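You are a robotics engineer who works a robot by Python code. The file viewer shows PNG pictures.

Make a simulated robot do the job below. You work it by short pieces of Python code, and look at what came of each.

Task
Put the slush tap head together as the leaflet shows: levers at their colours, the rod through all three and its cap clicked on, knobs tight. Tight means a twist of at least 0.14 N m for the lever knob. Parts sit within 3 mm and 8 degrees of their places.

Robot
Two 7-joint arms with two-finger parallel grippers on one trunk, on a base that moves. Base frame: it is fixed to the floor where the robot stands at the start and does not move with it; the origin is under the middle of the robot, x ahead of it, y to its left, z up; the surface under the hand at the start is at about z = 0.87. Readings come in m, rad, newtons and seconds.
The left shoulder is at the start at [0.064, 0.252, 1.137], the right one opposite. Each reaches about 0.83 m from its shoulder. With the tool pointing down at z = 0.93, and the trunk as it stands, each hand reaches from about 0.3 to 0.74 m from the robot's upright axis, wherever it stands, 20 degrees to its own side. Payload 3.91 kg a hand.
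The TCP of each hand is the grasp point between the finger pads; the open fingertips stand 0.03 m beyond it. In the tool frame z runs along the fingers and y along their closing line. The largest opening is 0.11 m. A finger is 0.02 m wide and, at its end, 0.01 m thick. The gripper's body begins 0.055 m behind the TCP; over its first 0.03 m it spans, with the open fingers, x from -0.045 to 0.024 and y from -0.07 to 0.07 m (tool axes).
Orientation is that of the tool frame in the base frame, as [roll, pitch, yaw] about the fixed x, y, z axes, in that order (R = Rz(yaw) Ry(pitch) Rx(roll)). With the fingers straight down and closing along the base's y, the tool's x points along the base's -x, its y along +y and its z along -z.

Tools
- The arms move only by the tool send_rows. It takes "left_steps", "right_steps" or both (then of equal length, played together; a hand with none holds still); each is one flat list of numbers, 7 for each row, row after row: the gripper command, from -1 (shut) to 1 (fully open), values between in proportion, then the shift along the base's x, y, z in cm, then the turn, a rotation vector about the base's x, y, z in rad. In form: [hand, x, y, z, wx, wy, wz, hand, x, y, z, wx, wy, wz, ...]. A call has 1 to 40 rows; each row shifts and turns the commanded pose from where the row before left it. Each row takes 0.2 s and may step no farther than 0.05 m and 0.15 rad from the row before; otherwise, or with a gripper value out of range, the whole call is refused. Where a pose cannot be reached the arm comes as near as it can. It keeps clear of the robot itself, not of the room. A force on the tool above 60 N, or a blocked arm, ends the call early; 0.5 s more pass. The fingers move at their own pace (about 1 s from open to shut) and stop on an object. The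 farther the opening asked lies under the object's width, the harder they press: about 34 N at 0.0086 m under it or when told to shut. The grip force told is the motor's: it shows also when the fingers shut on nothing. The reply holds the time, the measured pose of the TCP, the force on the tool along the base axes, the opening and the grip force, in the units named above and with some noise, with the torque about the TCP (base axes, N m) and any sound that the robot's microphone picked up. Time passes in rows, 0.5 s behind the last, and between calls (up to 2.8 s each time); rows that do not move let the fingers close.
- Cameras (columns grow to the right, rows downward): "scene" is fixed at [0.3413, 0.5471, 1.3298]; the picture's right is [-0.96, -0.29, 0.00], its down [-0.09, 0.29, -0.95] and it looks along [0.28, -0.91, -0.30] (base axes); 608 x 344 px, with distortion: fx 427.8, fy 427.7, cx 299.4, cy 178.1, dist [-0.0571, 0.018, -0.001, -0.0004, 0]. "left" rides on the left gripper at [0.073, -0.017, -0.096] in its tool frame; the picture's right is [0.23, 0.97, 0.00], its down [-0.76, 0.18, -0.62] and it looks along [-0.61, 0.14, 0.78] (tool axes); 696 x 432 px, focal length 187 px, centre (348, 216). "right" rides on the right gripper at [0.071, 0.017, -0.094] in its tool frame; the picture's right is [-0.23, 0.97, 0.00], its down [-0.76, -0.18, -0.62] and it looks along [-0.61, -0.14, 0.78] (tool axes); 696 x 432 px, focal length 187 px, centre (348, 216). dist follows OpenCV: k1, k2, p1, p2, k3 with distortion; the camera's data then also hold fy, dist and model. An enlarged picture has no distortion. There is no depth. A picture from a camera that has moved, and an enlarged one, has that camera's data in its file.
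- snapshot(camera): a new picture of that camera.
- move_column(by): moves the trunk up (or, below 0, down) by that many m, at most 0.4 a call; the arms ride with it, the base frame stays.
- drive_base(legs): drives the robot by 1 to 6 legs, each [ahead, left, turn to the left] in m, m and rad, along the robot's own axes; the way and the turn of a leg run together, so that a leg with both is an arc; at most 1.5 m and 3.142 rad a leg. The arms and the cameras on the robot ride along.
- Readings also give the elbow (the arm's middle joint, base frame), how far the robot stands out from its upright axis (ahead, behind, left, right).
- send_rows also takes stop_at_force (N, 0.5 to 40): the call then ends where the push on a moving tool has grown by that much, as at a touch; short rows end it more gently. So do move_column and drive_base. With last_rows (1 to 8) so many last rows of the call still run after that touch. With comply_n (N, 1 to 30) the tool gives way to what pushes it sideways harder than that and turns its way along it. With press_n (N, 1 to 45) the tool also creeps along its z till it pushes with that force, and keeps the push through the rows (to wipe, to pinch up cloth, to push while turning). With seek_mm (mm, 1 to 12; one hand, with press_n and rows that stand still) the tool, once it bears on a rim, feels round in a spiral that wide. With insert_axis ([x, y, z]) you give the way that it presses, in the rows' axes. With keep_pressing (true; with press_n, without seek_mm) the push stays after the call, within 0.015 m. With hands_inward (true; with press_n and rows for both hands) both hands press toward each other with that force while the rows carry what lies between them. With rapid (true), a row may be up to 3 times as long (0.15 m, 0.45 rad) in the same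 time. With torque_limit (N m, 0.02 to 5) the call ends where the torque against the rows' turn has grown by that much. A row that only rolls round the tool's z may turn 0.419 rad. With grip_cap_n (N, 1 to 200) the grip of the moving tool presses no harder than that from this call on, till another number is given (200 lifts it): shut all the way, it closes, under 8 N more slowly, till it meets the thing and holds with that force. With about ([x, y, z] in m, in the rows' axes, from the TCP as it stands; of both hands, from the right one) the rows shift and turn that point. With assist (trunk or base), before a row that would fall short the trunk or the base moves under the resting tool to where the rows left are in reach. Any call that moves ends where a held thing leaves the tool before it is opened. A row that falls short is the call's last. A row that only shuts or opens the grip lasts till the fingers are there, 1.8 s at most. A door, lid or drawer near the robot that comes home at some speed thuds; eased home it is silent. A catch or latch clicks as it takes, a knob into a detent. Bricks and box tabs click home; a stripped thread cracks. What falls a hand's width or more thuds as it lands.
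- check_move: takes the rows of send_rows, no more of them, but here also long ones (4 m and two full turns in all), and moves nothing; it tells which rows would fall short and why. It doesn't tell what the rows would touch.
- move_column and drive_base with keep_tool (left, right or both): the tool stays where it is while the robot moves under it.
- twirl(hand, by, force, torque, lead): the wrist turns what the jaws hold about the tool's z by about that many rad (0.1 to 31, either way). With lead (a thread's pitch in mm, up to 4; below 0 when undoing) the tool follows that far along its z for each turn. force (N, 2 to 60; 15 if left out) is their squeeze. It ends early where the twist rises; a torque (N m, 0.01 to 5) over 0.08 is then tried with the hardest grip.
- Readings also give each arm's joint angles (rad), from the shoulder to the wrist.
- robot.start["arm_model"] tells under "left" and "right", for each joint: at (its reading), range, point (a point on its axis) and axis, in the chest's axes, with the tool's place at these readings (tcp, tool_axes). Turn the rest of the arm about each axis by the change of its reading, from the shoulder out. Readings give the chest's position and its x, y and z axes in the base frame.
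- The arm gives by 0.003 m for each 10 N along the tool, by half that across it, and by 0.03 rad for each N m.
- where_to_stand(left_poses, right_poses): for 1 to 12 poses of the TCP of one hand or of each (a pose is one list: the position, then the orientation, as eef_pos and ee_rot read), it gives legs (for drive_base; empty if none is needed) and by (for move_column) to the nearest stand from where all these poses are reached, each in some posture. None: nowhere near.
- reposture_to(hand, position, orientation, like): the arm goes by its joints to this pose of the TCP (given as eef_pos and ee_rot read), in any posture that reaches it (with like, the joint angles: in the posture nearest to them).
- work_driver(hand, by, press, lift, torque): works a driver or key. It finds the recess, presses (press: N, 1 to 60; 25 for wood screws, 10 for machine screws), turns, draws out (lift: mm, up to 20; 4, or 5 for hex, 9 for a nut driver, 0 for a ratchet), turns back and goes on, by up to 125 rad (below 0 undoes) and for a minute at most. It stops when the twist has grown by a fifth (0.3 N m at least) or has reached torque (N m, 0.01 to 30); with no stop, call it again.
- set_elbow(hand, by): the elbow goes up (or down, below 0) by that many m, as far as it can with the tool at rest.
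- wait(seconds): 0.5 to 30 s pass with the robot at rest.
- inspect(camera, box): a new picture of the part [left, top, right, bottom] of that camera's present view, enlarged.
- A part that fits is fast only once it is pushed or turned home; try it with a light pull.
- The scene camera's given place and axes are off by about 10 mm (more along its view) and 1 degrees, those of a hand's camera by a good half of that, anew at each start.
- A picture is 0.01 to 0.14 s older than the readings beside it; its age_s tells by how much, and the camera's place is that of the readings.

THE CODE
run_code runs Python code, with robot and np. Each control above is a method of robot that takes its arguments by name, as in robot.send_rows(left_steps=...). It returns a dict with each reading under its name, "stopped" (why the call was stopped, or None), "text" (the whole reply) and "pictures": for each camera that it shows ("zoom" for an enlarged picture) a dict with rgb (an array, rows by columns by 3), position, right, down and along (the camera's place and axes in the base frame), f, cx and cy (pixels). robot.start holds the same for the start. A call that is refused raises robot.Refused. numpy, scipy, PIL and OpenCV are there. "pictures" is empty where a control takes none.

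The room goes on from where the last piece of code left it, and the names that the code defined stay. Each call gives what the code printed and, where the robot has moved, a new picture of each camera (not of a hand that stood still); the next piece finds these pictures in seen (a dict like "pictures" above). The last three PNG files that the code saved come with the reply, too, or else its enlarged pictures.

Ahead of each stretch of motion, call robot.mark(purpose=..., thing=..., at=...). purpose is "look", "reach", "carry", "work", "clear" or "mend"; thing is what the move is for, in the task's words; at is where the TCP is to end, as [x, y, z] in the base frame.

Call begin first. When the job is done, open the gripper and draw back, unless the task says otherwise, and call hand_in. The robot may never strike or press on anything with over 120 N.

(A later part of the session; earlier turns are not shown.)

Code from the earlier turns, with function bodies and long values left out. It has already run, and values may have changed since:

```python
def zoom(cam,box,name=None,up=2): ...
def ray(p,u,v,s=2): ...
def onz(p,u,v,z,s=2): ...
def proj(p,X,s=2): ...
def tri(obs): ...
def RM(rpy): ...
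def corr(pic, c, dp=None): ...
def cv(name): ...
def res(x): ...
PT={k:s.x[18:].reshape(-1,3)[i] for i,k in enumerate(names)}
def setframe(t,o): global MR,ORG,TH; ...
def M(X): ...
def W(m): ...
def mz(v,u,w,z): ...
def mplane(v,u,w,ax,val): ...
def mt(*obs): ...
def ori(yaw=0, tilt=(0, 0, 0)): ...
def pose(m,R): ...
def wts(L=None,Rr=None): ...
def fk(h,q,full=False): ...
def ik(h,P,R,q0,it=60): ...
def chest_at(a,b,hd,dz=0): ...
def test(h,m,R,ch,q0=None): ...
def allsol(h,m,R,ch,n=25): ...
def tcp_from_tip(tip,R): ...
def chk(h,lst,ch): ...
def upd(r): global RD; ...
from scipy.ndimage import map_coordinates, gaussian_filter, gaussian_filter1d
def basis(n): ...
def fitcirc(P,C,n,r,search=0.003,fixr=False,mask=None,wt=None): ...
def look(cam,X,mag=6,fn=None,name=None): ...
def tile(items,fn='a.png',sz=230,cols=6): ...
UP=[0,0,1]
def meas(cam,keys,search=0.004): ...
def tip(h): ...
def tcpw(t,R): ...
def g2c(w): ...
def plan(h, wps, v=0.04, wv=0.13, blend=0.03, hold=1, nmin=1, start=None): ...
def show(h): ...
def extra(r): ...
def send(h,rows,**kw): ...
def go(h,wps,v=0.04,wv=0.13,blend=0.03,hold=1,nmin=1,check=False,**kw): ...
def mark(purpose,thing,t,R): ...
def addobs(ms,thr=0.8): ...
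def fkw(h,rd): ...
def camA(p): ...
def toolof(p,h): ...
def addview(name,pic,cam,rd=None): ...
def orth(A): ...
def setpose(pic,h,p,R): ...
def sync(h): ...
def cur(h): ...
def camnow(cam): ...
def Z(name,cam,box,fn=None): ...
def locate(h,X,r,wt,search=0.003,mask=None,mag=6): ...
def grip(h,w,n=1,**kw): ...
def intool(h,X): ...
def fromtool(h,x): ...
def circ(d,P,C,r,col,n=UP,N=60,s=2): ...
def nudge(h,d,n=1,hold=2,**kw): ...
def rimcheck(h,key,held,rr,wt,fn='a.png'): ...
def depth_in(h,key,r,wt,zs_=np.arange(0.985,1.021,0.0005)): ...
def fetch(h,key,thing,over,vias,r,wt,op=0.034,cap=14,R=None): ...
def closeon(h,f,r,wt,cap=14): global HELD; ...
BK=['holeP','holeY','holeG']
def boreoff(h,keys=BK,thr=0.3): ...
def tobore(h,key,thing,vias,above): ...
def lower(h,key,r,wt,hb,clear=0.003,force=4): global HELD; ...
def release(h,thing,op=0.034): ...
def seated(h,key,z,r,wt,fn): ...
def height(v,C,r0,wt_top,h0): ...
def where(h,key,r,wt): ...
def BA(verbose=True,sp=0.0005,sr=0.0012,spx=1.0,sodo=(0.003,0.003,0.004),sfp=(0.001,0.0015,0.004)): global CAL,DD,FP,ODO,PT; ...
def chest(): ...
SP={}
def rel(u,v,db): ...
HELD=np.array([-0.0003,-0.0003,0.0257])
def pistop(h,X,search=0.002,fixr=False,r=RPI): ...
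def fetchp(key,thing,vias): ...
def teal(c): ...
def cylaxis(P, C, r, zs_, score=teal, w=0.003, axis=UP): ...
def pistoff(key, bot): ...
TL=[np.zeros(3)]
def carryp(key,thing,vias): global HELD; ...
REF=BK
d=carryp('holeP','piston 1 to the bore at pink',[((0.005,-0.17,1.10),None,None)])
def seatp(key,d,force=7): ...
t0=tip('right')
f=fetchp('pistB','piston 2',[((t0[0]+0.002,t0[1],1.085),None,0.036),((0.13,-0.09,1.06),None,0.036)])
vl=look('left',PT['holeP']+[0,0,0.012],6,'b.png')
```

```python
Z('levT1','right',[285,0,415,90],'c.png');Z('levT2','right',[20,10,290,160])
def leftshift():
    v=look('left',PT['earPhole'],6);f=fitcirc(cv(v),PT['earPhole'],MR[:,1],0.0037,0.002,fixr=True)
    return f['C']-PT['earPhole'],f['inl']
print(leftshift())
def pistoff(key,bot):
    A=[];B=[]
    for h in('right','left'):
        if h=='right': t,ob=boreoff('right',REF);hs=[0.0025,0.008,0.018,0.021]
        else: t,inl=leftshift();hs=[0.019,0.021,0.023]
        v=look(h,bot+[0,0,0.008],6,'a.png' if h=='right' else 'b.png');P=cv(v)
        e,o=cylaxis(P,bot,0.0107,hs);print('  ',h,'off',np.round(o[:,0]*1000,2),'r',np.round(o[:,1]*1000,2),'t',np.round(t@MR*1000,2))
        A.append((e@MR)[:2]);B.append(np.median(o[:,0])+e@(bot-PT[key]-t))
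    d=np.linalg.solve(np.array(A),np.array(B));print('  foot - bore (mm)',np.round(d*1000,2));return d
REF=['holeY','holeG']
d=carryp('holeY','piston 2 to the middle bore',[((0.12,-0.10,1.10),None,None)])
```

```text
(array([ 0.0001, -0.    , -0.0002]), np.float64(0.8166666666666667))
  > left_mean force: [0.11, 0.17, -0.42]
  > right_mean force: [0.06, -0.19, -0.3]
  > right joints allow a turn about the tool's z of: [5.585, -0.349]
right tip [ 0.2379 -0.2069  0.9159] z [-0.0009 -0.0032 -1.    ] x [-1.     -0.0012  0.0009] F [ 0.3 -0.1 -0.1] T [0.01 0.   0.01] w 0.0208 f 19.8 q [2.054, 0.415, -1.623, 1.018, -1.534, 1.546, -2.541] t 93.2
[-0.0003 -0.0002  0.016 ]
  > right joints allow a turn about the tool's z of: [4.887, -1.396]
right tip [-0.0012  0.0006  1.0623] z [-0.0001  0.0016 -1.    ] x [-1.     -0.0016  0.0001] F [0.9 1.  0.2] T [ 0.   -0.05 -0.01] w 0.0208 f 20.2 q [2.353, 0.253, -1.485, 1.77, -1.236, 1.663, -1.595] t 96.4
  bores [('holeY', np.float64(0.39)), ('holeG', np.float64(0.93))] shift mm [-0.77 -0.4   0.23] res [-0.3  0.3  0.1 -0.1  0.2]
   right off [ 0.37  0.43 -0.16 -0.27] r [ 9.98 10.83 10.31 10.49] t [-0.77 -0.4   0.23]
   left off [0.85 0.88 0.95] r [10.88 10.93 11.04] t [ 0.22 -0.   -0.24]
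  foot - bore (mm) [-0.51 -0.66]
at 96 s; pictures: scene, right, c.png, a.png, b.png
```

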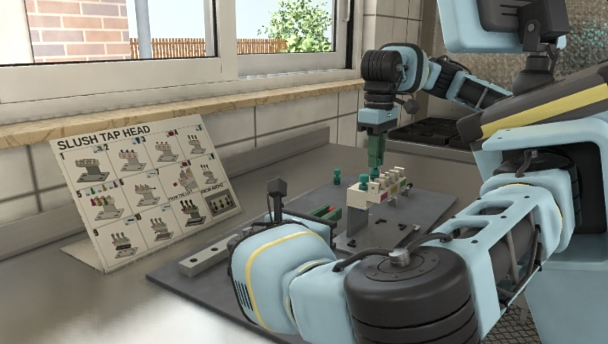

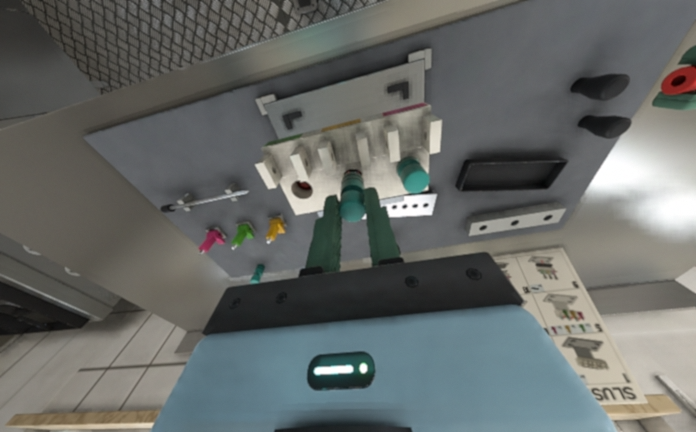

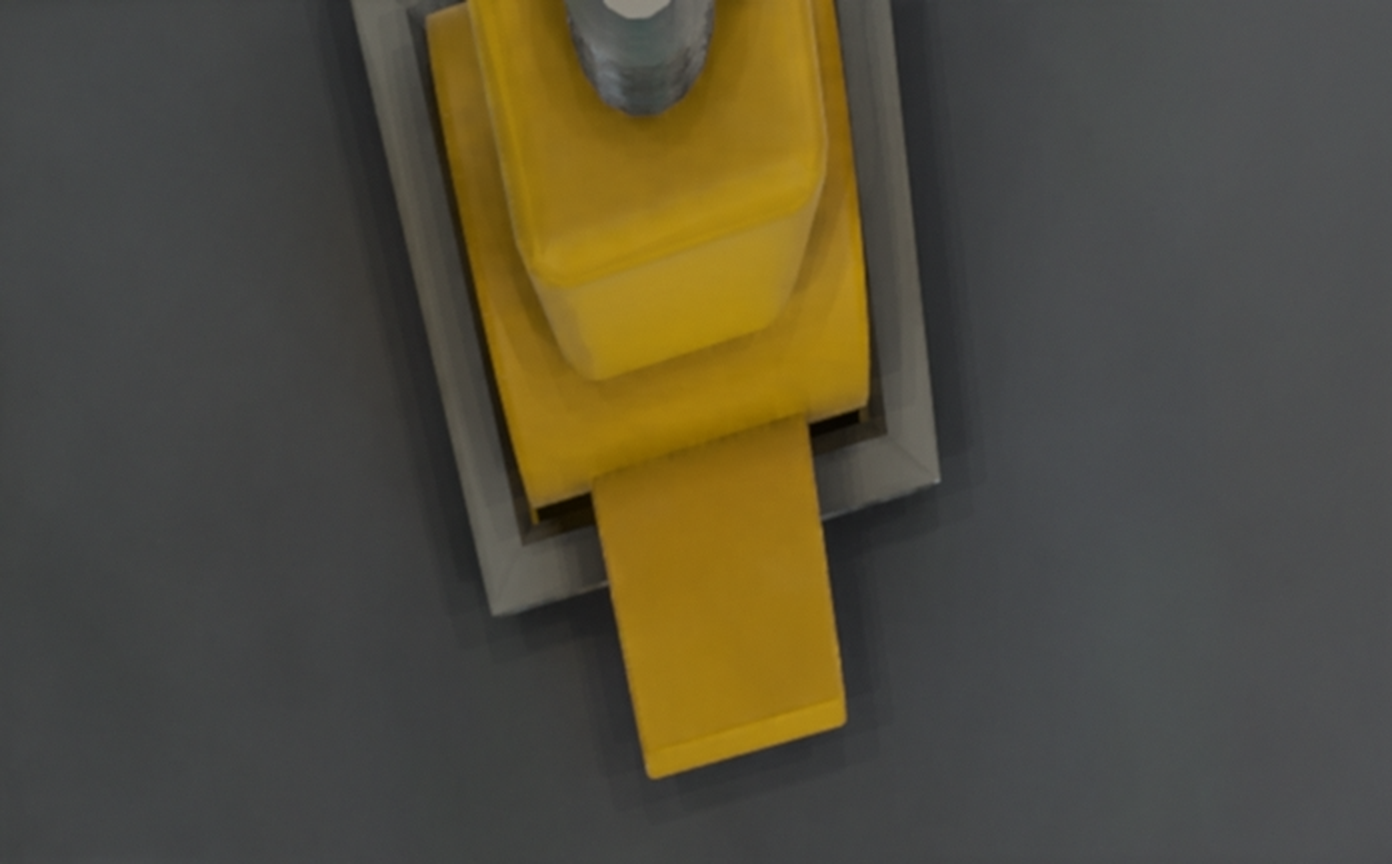

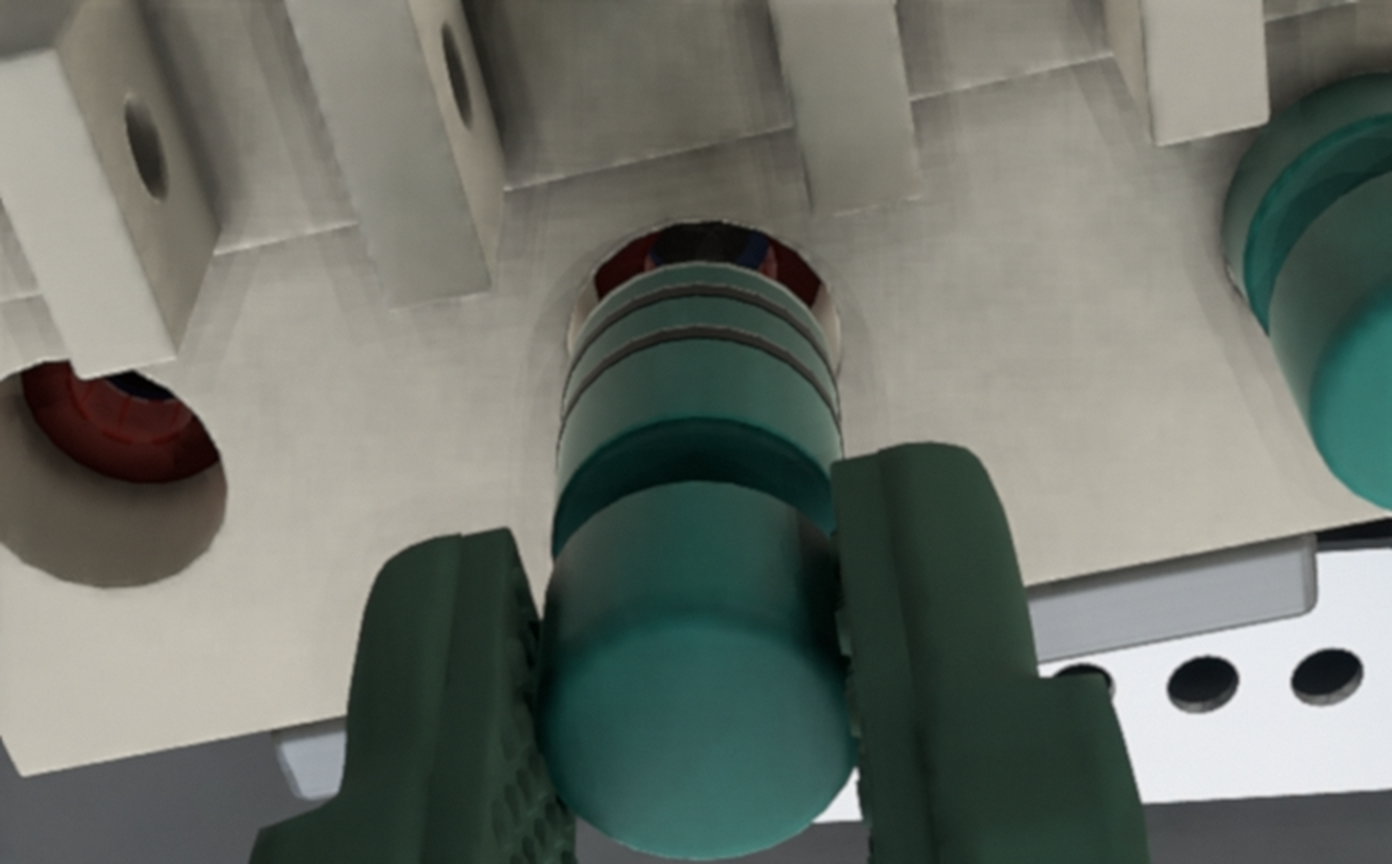

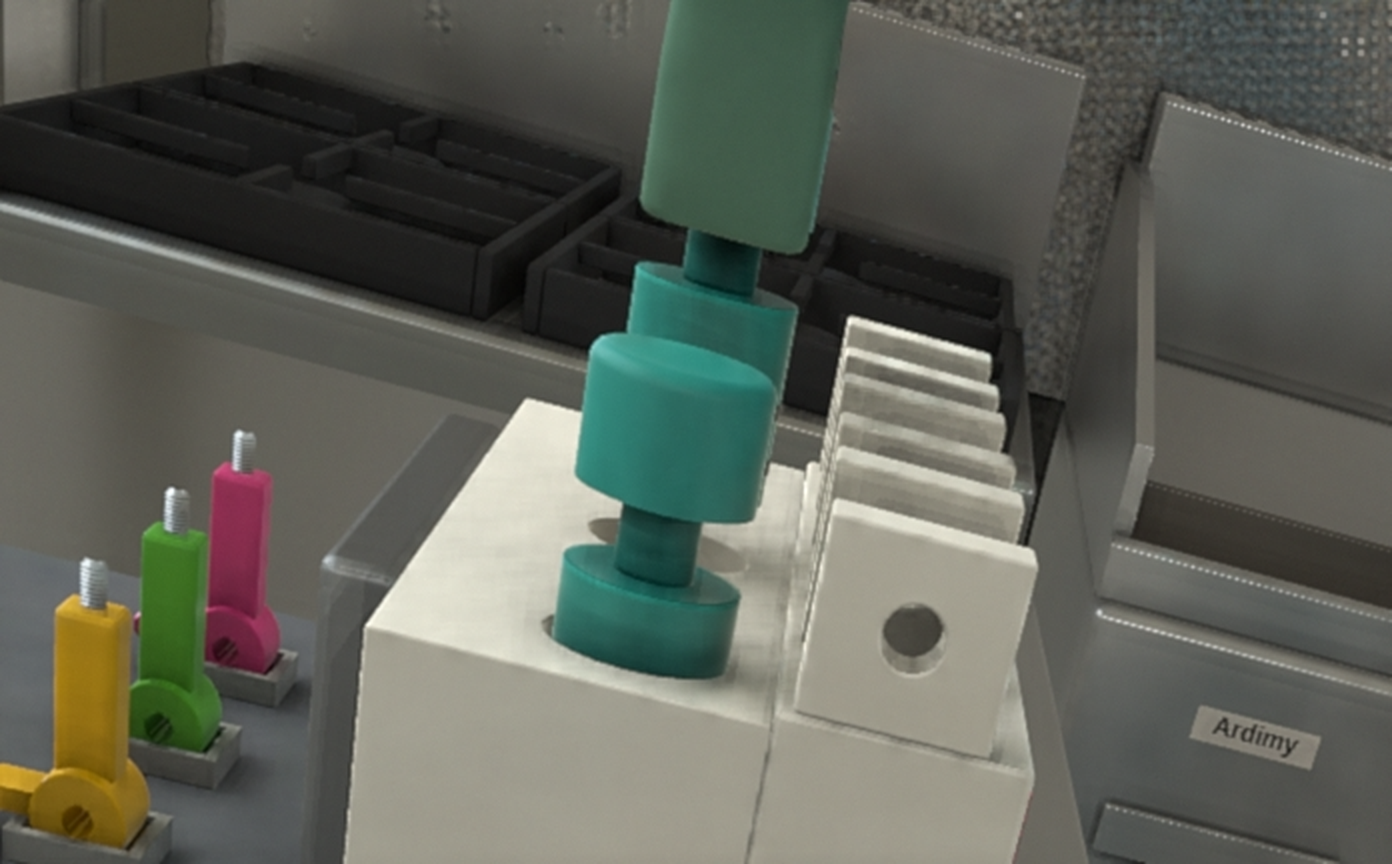

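```python
seatp('holeY',d)
zf=M(fromtool('right',HELD+[0,0,0.0485]))[2]
if zf<1.0062:
    release('right','piston 2',0.036)
    vl=look('left',PT['holeY']+[0,0,0.012],6,'a.png')
    t0=tip('right')
    f=fetchp('pistA','piston 3',[((t0[0]+0.002,t0[1],1.085),None,0.036),((0.15,-0.17,1.06),None,0.036)])
```

```text
> left_mean force: [-0.19, 0.13, 0.11]
  > right_mean force: [-0.17, 0.26, 2.04]
  > right joints allow a turn about the tool's z of: [4.887, -1.396]
right tip [0.0009 0.0014 1.0375] z [ 0.0002  0.0012 -1.    ] x [-1.     -0.0013 -0.0002] F [ 0.6 -0.1  2.5] T [-0.01 -0.01  0.  ] w 0.0208 f 20.3 q [2.332, 0.255, -1.527, 1.796, -1.267, 1.618, -1.59] t 98.4
foot z [0.0012 0.0012 1.003 ]
  > left_mean force: [-0.16, -0.37, 0.14]
  > right_mean force: [0.19, -0.11, 0.66]
  > right joints allow a turn about the tool's z of: [4.887, -1.396]
right tip [0.0005 0.0019 1.0366] z [-0.0009  0.0013 -1.    ] x [-1.     -0.002   0.0009] F [0.2 0.2 0.6] T [ 0.03  0.01 -0.04] w 0.0355 f 0.1 q [2.33, 0.255, -1.529, 1.796, -1.269, 1.616, -1.588] t 99.0
  > right joints allow a turn about the tool's z of: [5.76, -0.175]
right tip [ 0.2671 -0.3045  0.919 ] z [-0.002   0.0013 -1.    ] x [-1.     -0.0019  0.002 ] F [ 0.5 -0.5  0.1] T [0.   0.   0.02] w 0.0355 f 0.1 q [2.058, 0.447, -1.623, 0.747, -1.525, 1.557, -2.845] t 102.4
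  piston top [ 0.2675 -0.304   0.9298] r 10.66 inl 0.53
offset [0.0003 0.0004 0.0108]
at 102 s; pictures: scene, right, left, a.png
```

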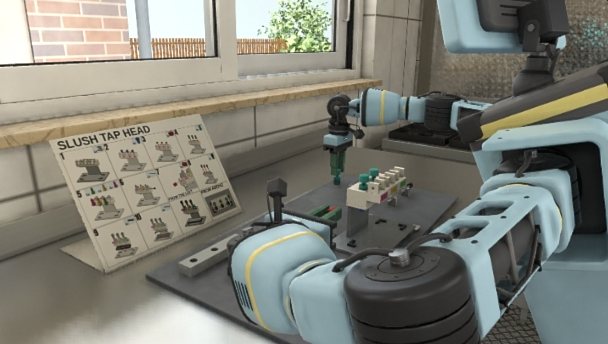

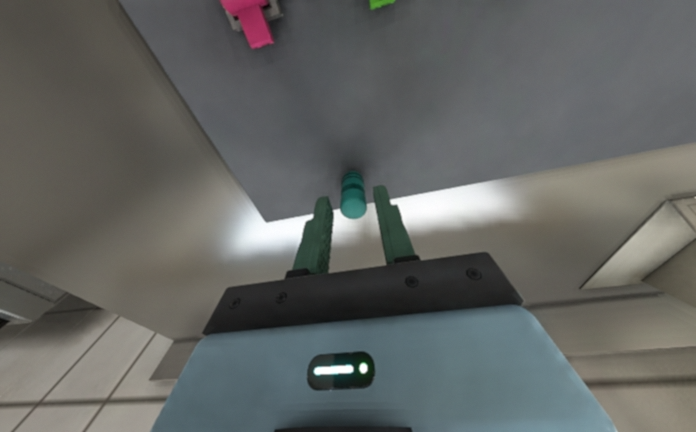

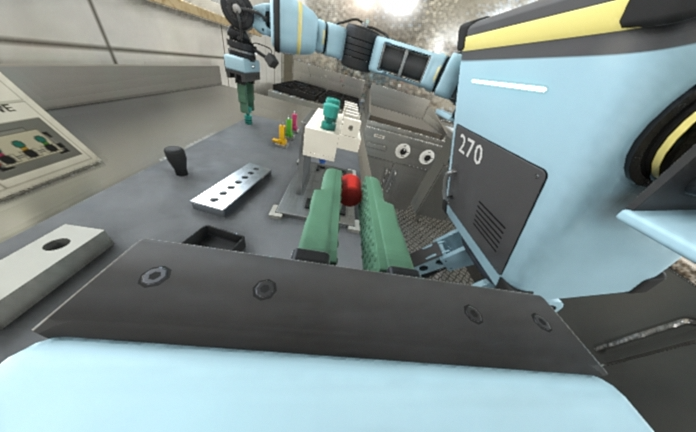

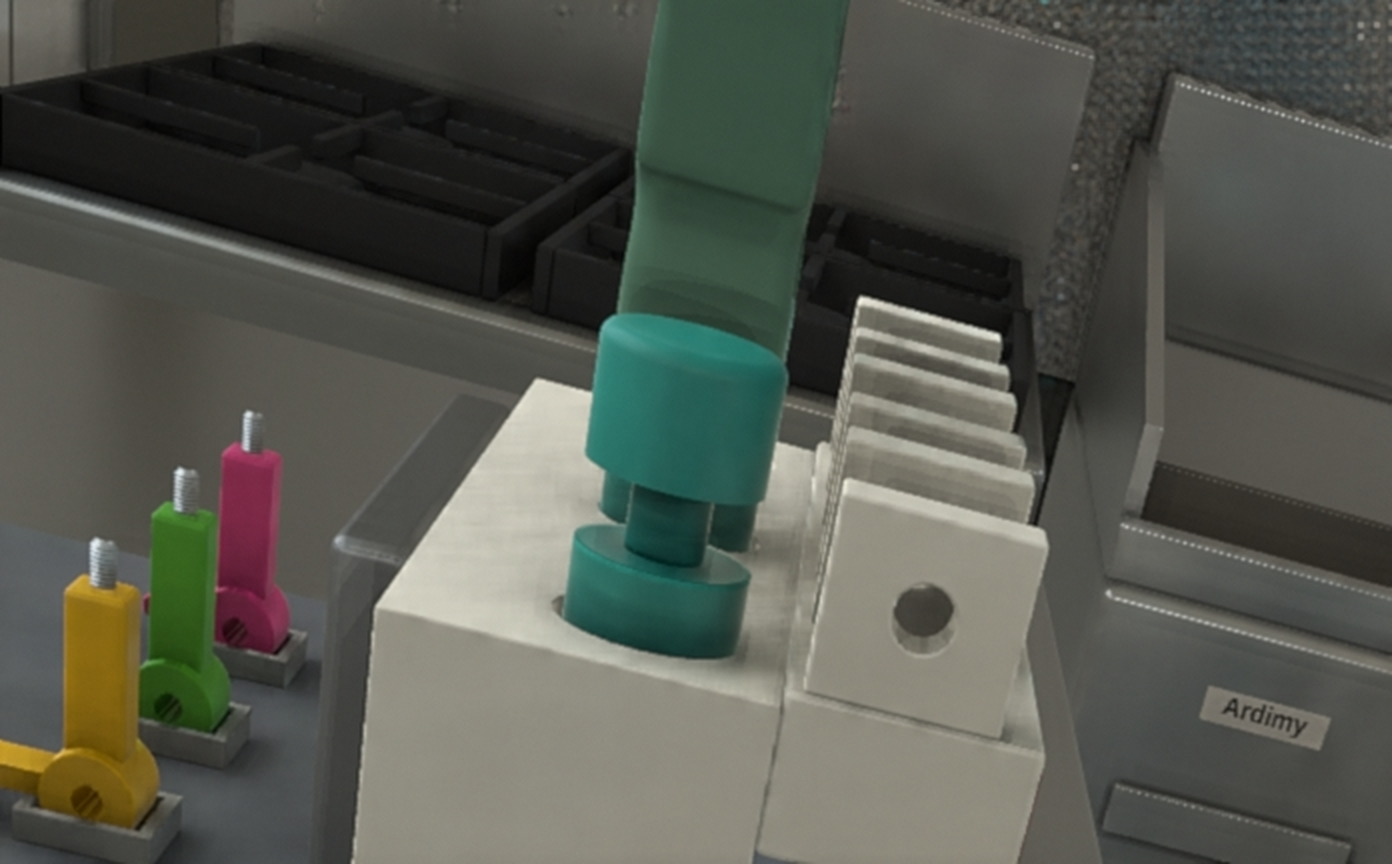

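```python
REF=['holeG']
d=carryp('holeG','piston 3 to the bore at green',[((0.13,-0.18,1.10),None,None)])
```

```text
> left_mean force: [0.16, -0.09, 0.11]
  > right_mean force: [0.37, 0.08, -0.07]
  > right joints allow a turn about the tool's z of: [5.76, -0.175]
right tip [ 0.2672 -0.3045  0.919 ] z [-0.0007 -0.0001 -1.    ] x [-1.     -0.0019  0.0007] F [-0.5 -0.2  0.8] T [-0.04 -0.03  0.01] w 0.0205 f 20.7 q [2.058, 0.449, -1.623, 0.747, -1.525, 1.555, -2.845] t 103.6
[-0.0003 -0.0002  0.0187]
  > right joints allow a turn about the tool's z of: [4.887, -1.396]
right tip [ 0.0001 -0.0524  1.0646] z [-0.0017  0.0023 -1.    ] x [-1.     -0.002   0.0017] F [-0.3 -0.6 -0.4] T [ 0.01 -0.01  0.02] w 0.0205 f 20.0 q [2.382, 0.41, -1.504, 1.881, -1.206, 1.662, -1.644] t 106.8
  bores [('holeG', np.float64(0.46))] shift mm [0.33 0.47 0.  ] res [0. 0. 0.]
   right off [-0.47 -0.19 -0.4  -0.43] r [10.39 10.97 10.45 10.53] t [0.33 0.47 0.  ]
   left off [ 0.35 -0.43 -0.38] r [11.87 11.17 11.09] t [0.04 0.   0.08]
  foot - bore (mm) [-0.36 -0.06]
at 107 s; pictures: scene, right, left, a.png, b.png
```

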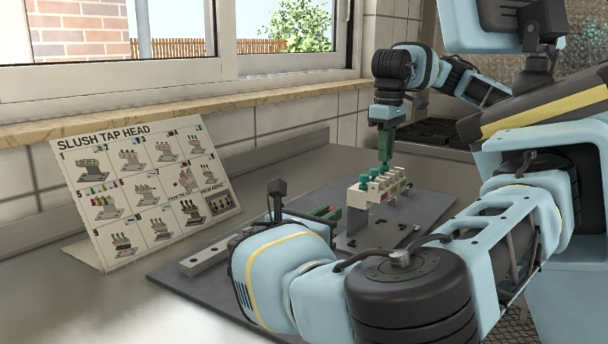

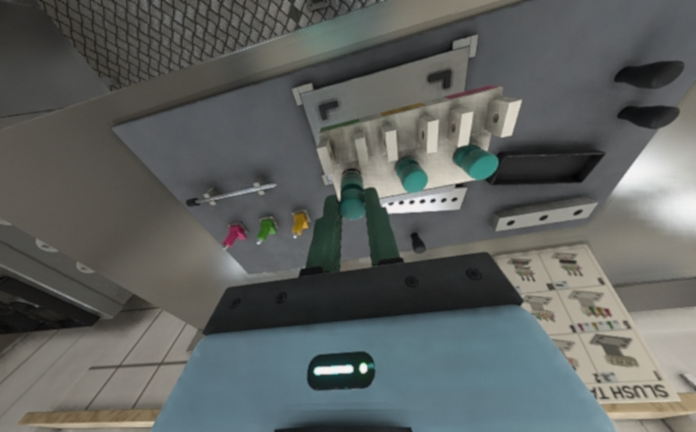

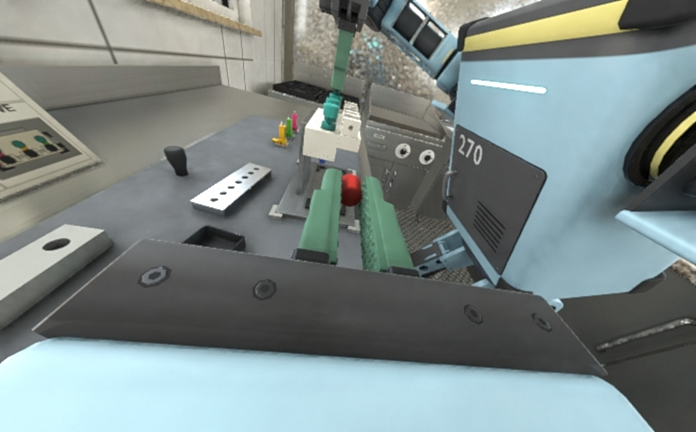

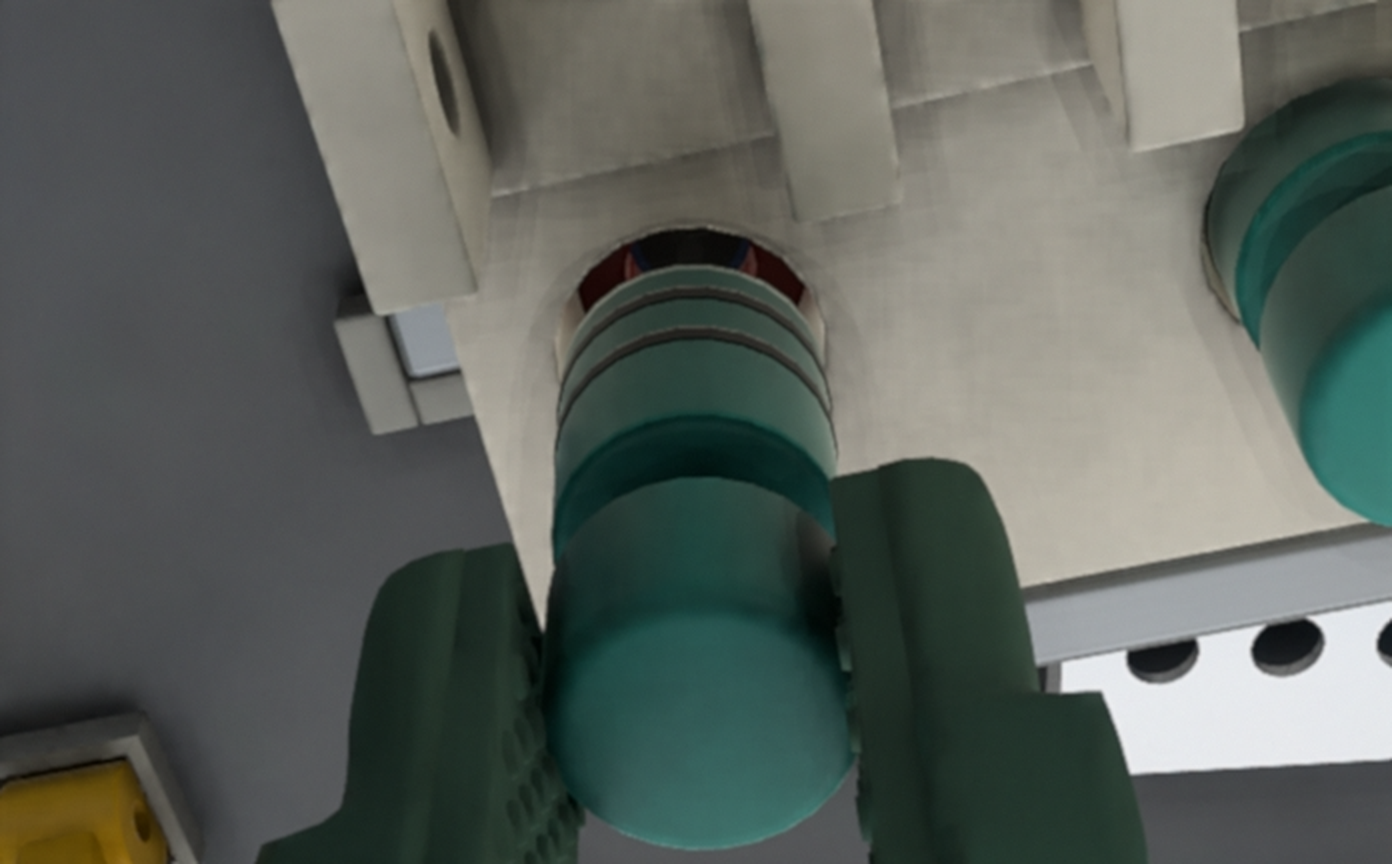

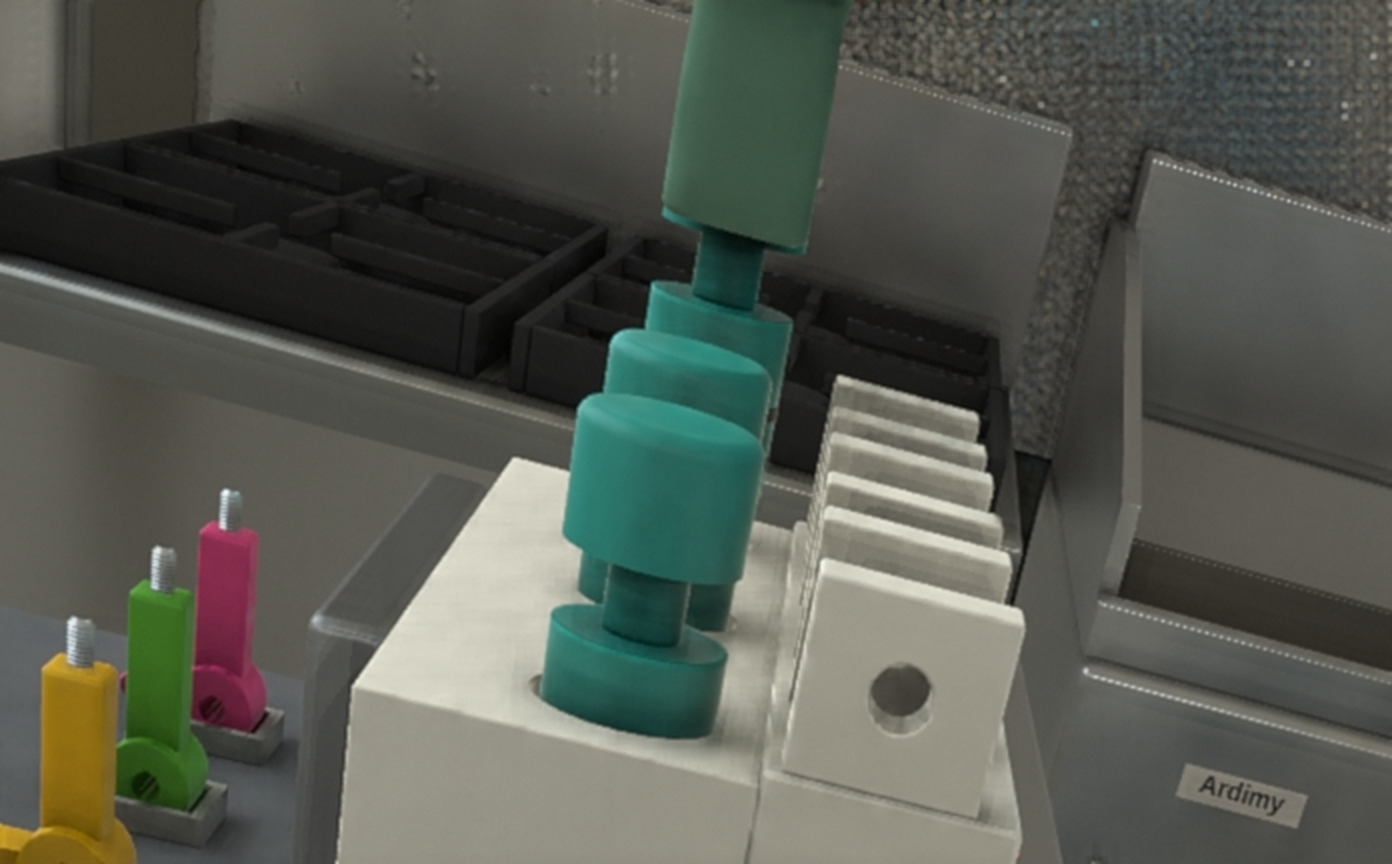

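```python
seatp('holeG',d)
zf=M(fromtool('right',HELD+[0,0,0.0485]))[2]
if zf<1.0062: release('right','piston 3',0.034)
EH=M(PT['earPhole']);print('hole',EH)
for nm,u,w in [('ledge front top',825,562),('ear bottom back',586,498),('ear bottom front',783,548),('ear top back',624,303),('ear top front',827,353),('hole',706,429),('block rear',160,417),('block front',560,513),('ledge bottom',786,718),('block bottom',503,828)]:
    print(nm,np.round((mplane('earL0',u,w,1,EH[1])-EH)*1000,1))
y=SP['Y']
print('lever top view',[np.round((mz('levT1',u,w,z)-[y[0],y[1],0])*1000,1)[:2] for u,w,z in [(650,779,0.894),(847,725,0.894),(533,510,0.893),(868,405,0.893),(535,522,0.884),(865,421,0.884),(597,380,0.903)]])
Z('side1','left',[290,85,406,157],'a.png')
```

```text
> left_mean force: [0.08, -0.27, 0.12]
  > right_mean force: [-0.38, 0.51, 2.84]
  > right joints allow a turn about the tool's z of: [4.887, -1.396]
right tip [-0.0004 -0.0533  1.041 ] z [-0.0004  0.0037 -1.    ] x [-1.     -0.002   0.0004] F [-0.4 -0.4  3.5] T [0.   0.03 0.  ] w 0.0205 f 19.4 q [2.34, 0.419, -1.527, 1.911, -1.253, 1.63, -1.634] t 108.7
foot z [-0.0001 -0.0533  1.0039]
  > left_mean force: [0.04, 0.11, 0.14]
  > right_mean force: [-0.35, -0.28, 1.07]
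  > right joints allow a turn about the tool's z of: [4.887, -1.396]
right tip [ 0.0006 -0.0524  1.04  ] z [-0.0004  0.0005 -1.    ] x [-1.      0.0082  0.0004] F [ 0.3  0.3 -0.3] T [ 0.01 -0.03  0.01] w 0.0345 f 0.0 q [2.34, 0.417, -1.529, 1.913, -1.255, 1.628, -1.623] t 109.3
hole [-0.0319  0.0759  1.0345]
ledge front top [-17.    0.  -11.4]
ear bottom back [ 12.3   0.  -11. ]
ear bottom front [-11.7   0.  -11. ]
ear top back [12.5  0.  10.3]
ear top front [-11.    0.   10.6]
hole [ 0.4  0.  -0.3]
block rear [ 61.9   0.  -13.7]
block front [ 14.9   0.  -13.3]
ledge bottom [-17.4   0.  -30.7]
block bottom [ 14.3   0.  -52.9]
lever top view [array([25.9, -5.8]), array([26. ,  8.1]), array([10.4, -9.9]), array([10.3, 12.2]), array([ 10.5, -10.4]), array([10.5, 12.7]), array([ 6.2, -4.1])]
at 109 s; pictures: scene, right, left, a.png
```

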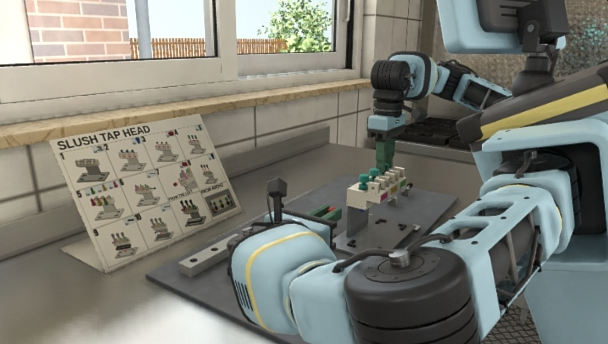

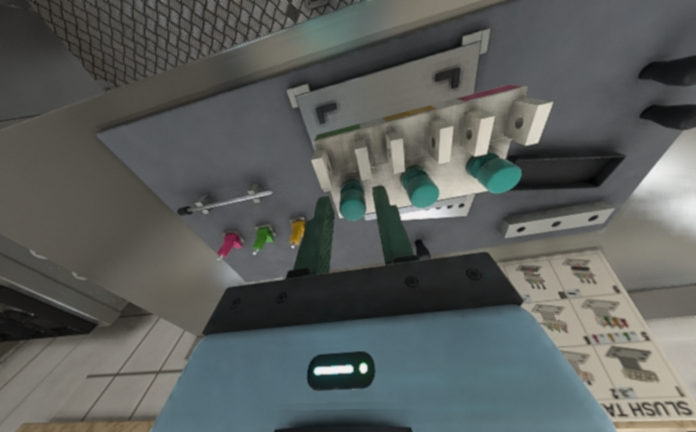

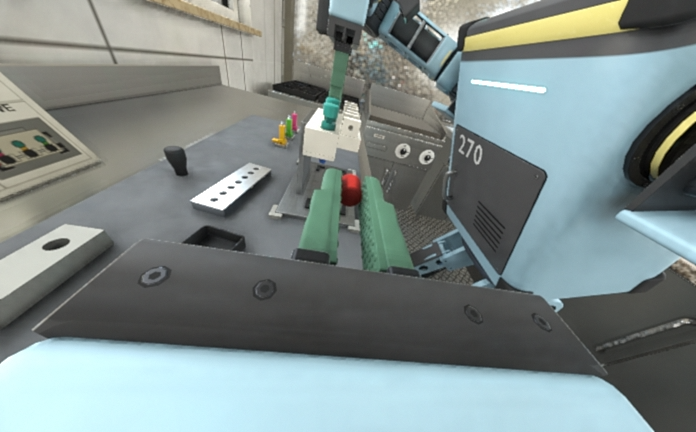

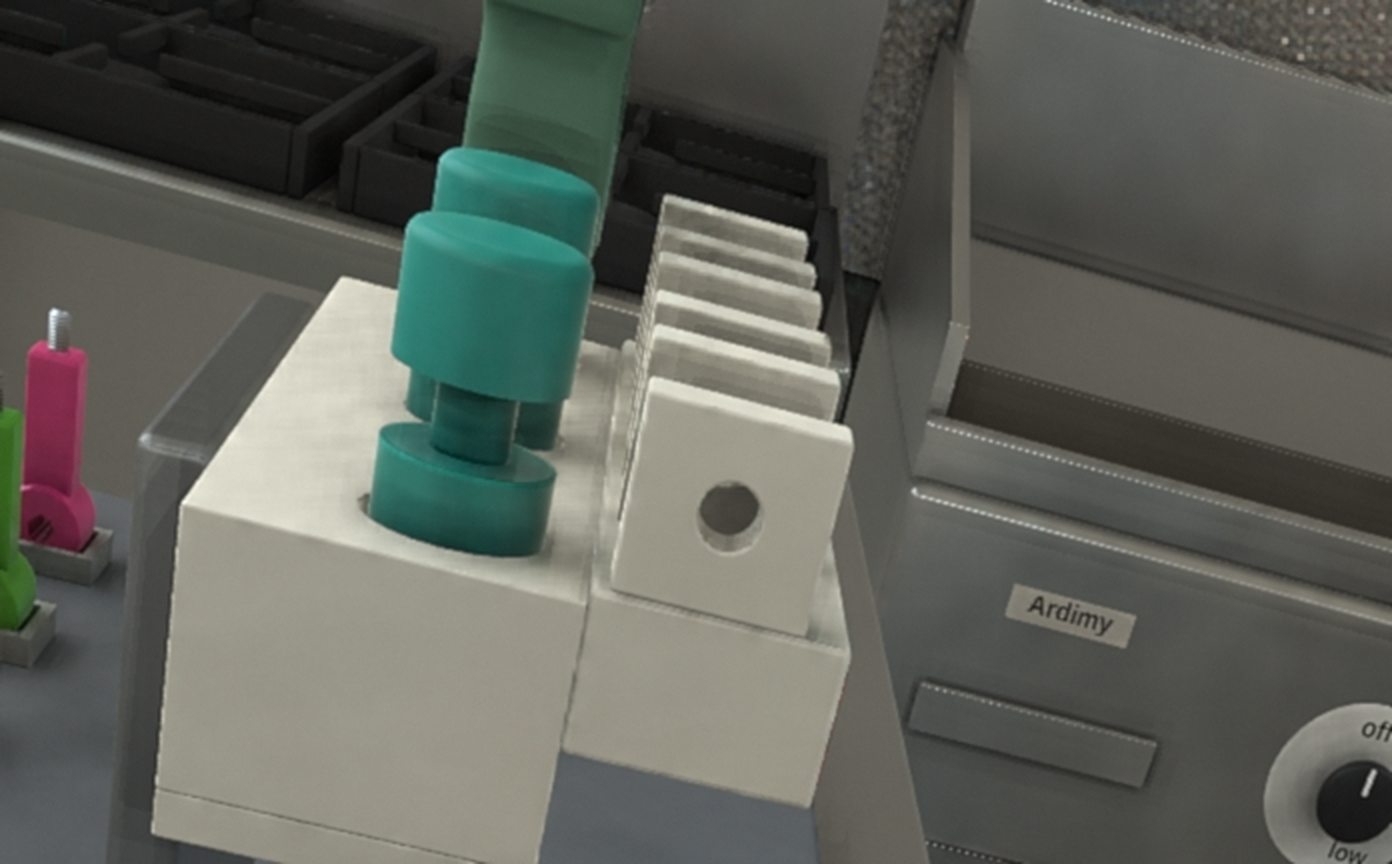

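```python
def colsc(k):
    return {'G':lambda c:(c[...,1]-(c[...,0]+c[...,2])/2)/(c.sum(-1)+30),'Y':lambda c:((c[...,0]+c[...,1])/2-c[...,2])/(c.sum(-1)+30),'P':lambda c:(c[...,0]-c[...,1])/(c.sum(-1)+30)}[k]
def fetchl(k,thing,vias):
    s_=SP[k];tg=np.array([s_[0]+0.0005,s_[1],0.9125])
    mark('reach',thing,tg,ori())
    go('right',list(vias)+[(tg+[0,0,0.075],ori(),0.030),(tg,ori(),0.030)],blend=0.02)
    return look('right',W(s_-[0,0,0.03]),4,'a.png')
t0=tip('right')
v=fetchl('G','green lever',[((t0[0]+0.002,t0[1]-0.002,1.085),None,0.034),((0.08,-0.18,1.06),None,0.03)])
print(proj(cv(v),W(SP['G'])))
```

```text
> right joints allow a turn about the tool's z of: [5.236, -0.698]
right tip [ 0.1307 -0.2638  0.9124] z [ 0.002  -0.0005 -1.    ] x [-1.    -0.    -0.002] F [-0.5  0.3  0.2] T [-0.01  0.01 -0.01] w 0.0306 f 0.1 q [2.094, 0.815, -1.66, 1.651, -1.539, 1.518, -2.307] t 112.1
[702.3577 625.9848]
at 112 s; pictures: scene, right, left, a.png
```

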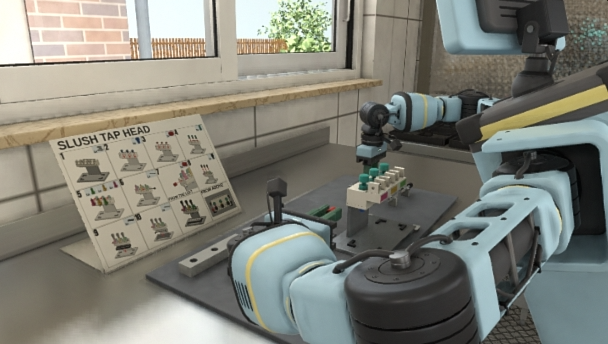

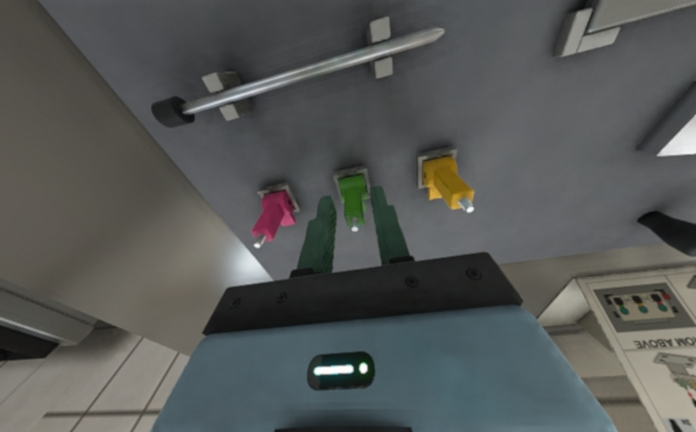

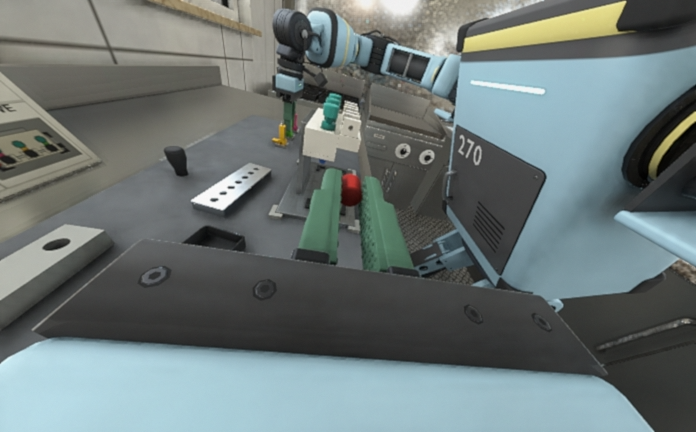

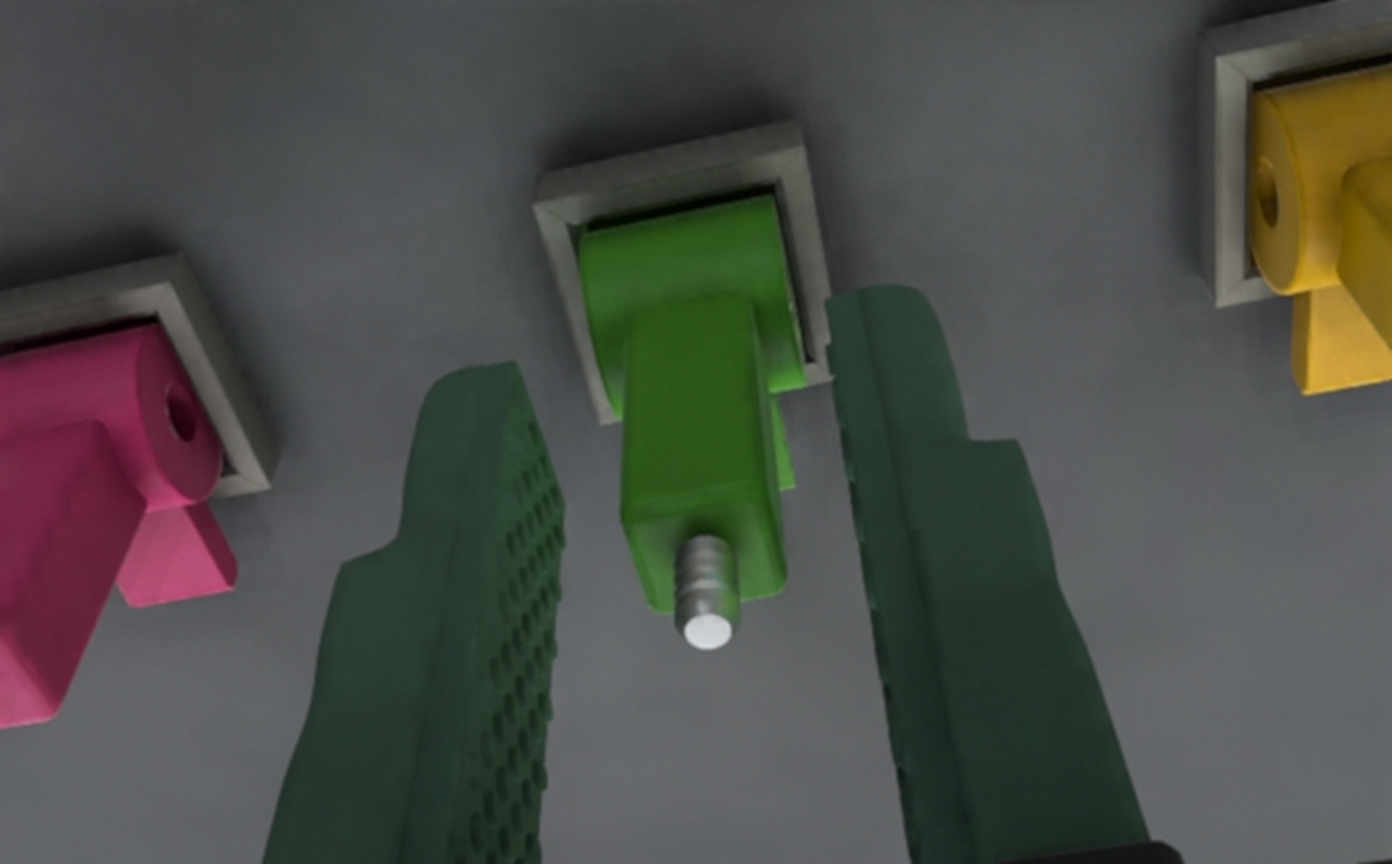

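```python
Z('rodA','right',[140,55,280,142],'c.png');Z('rodB','right',[345,5,461,77])
def stud(h,X,search=0.002):
    v=look(h,X,6);f=fitcirc(cv(v),X,UP,0.002,search,wt=(-1,-1,-1));f['v']=v;print('  stud',M(f['C']),'r %.2f inl %.2f'%(f['r']*1000,f['inl']));return f
fs={k:stud('right',W(SP[k])) for k in 'PGY'}
sc=np.linalg.norm(fs['P']['C']-fs['Y']['C'])/0.150;cz=camnow('right')['position'][2];zrel=cz-(cz-0.9461)/sc;print('scale',sc,zrel)
def carryl(k,key,thing,zs0=0.9461):
    global HELD
    grip('right',0.0,1,grip_cap_n=25)
    f=stud('right',W([SP[k][0],SP[k][1],zs0]));HELD=intool('right',f['C']);print('HELD',HELD)
    hx=(MR.T@ori())@(HELD+[0,0,0.0538-0.03]);t0=tip('right')
    goal=np.array([EH[0],M(PT[key])[1],EH[2]])-hx
    mark('carry',thing,goal,ori())
    pre=goal+[-0.029,0,0.001]
    go('right',[(t0+[0,0,0.06],None,None),((0.04,min(-0.15,pre[1]-0.1),1.10),None,None),(pre+[0,-0.015,0.05],ori(),None),(pre+[0,0,0.03],ori(),None),(pre,ori(),None)],blend=0.012)
    hub=fromtool('right',HELD+[0,0,0.0538]);print('hub',M(hub))
    return hub,look('right',hub,5,'a.png'),look('left',hub+[0.0,0,0.008],6,'b.png')
hub,vr,vl=carryl('G','holeG','green lever to the green slot',zrel)
```

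```text
stud [ 0.1319 -0.3398  0.9461] r 2.08 inl 1.00
  stud [ 0.1319 -0.2631  0.9461] r 2.06 inl 1.00
  stud [ 0.1319 -0.1865  0.9461] r 2.06 inl 1.00
scale 1.0225749634077372 0.9482710911913228
  > left_mean force: [-0.21, -0.07, 0.09]
  > right_mean force: [0.3, 0.52, -0.12]
  > right joints allow a turn about the tool's z of: [5.236, -0.698]
right tip [ 0.1304 -0.2637  0.9131] z [ 0.003   0.0019 -1.    ] x [-1.      0.0001 -0.003 ] F [-0.6  0.5 -0.6] T [ 0.07  0.   -0.02] w 0.0134 f 21.8 q [2.096, 0.815, -1.658, 1.653, -1.536, 1.518, -2.307] t 113.3
  stud [ 0.1298 -0.264   0.9483] r 2.02 inl 1.00
HELD [ 0.0005 -0.0002 -0.0051]
  > right joints allow a turn about the tool's z of: [4.712, -1.571]
right tip [-0.06   -0.0533  1.052 ] z [ 0.0022  0.0016 -1.    ] x [-1.     -0.0008 -0.0022] F [-0.7 -0.7 -0.2] T [-0.04 -0.   -0.04] w 0.0133 f 21.3 q [2.388, 0.431, -1.496, 2.093, -1.182, 1.6, -1.463] t 116.3
hub [-0.0604 -0.0535  1.0333]
at 116 s; pictures: scene, right, left, c.png, a.png, b.png
```

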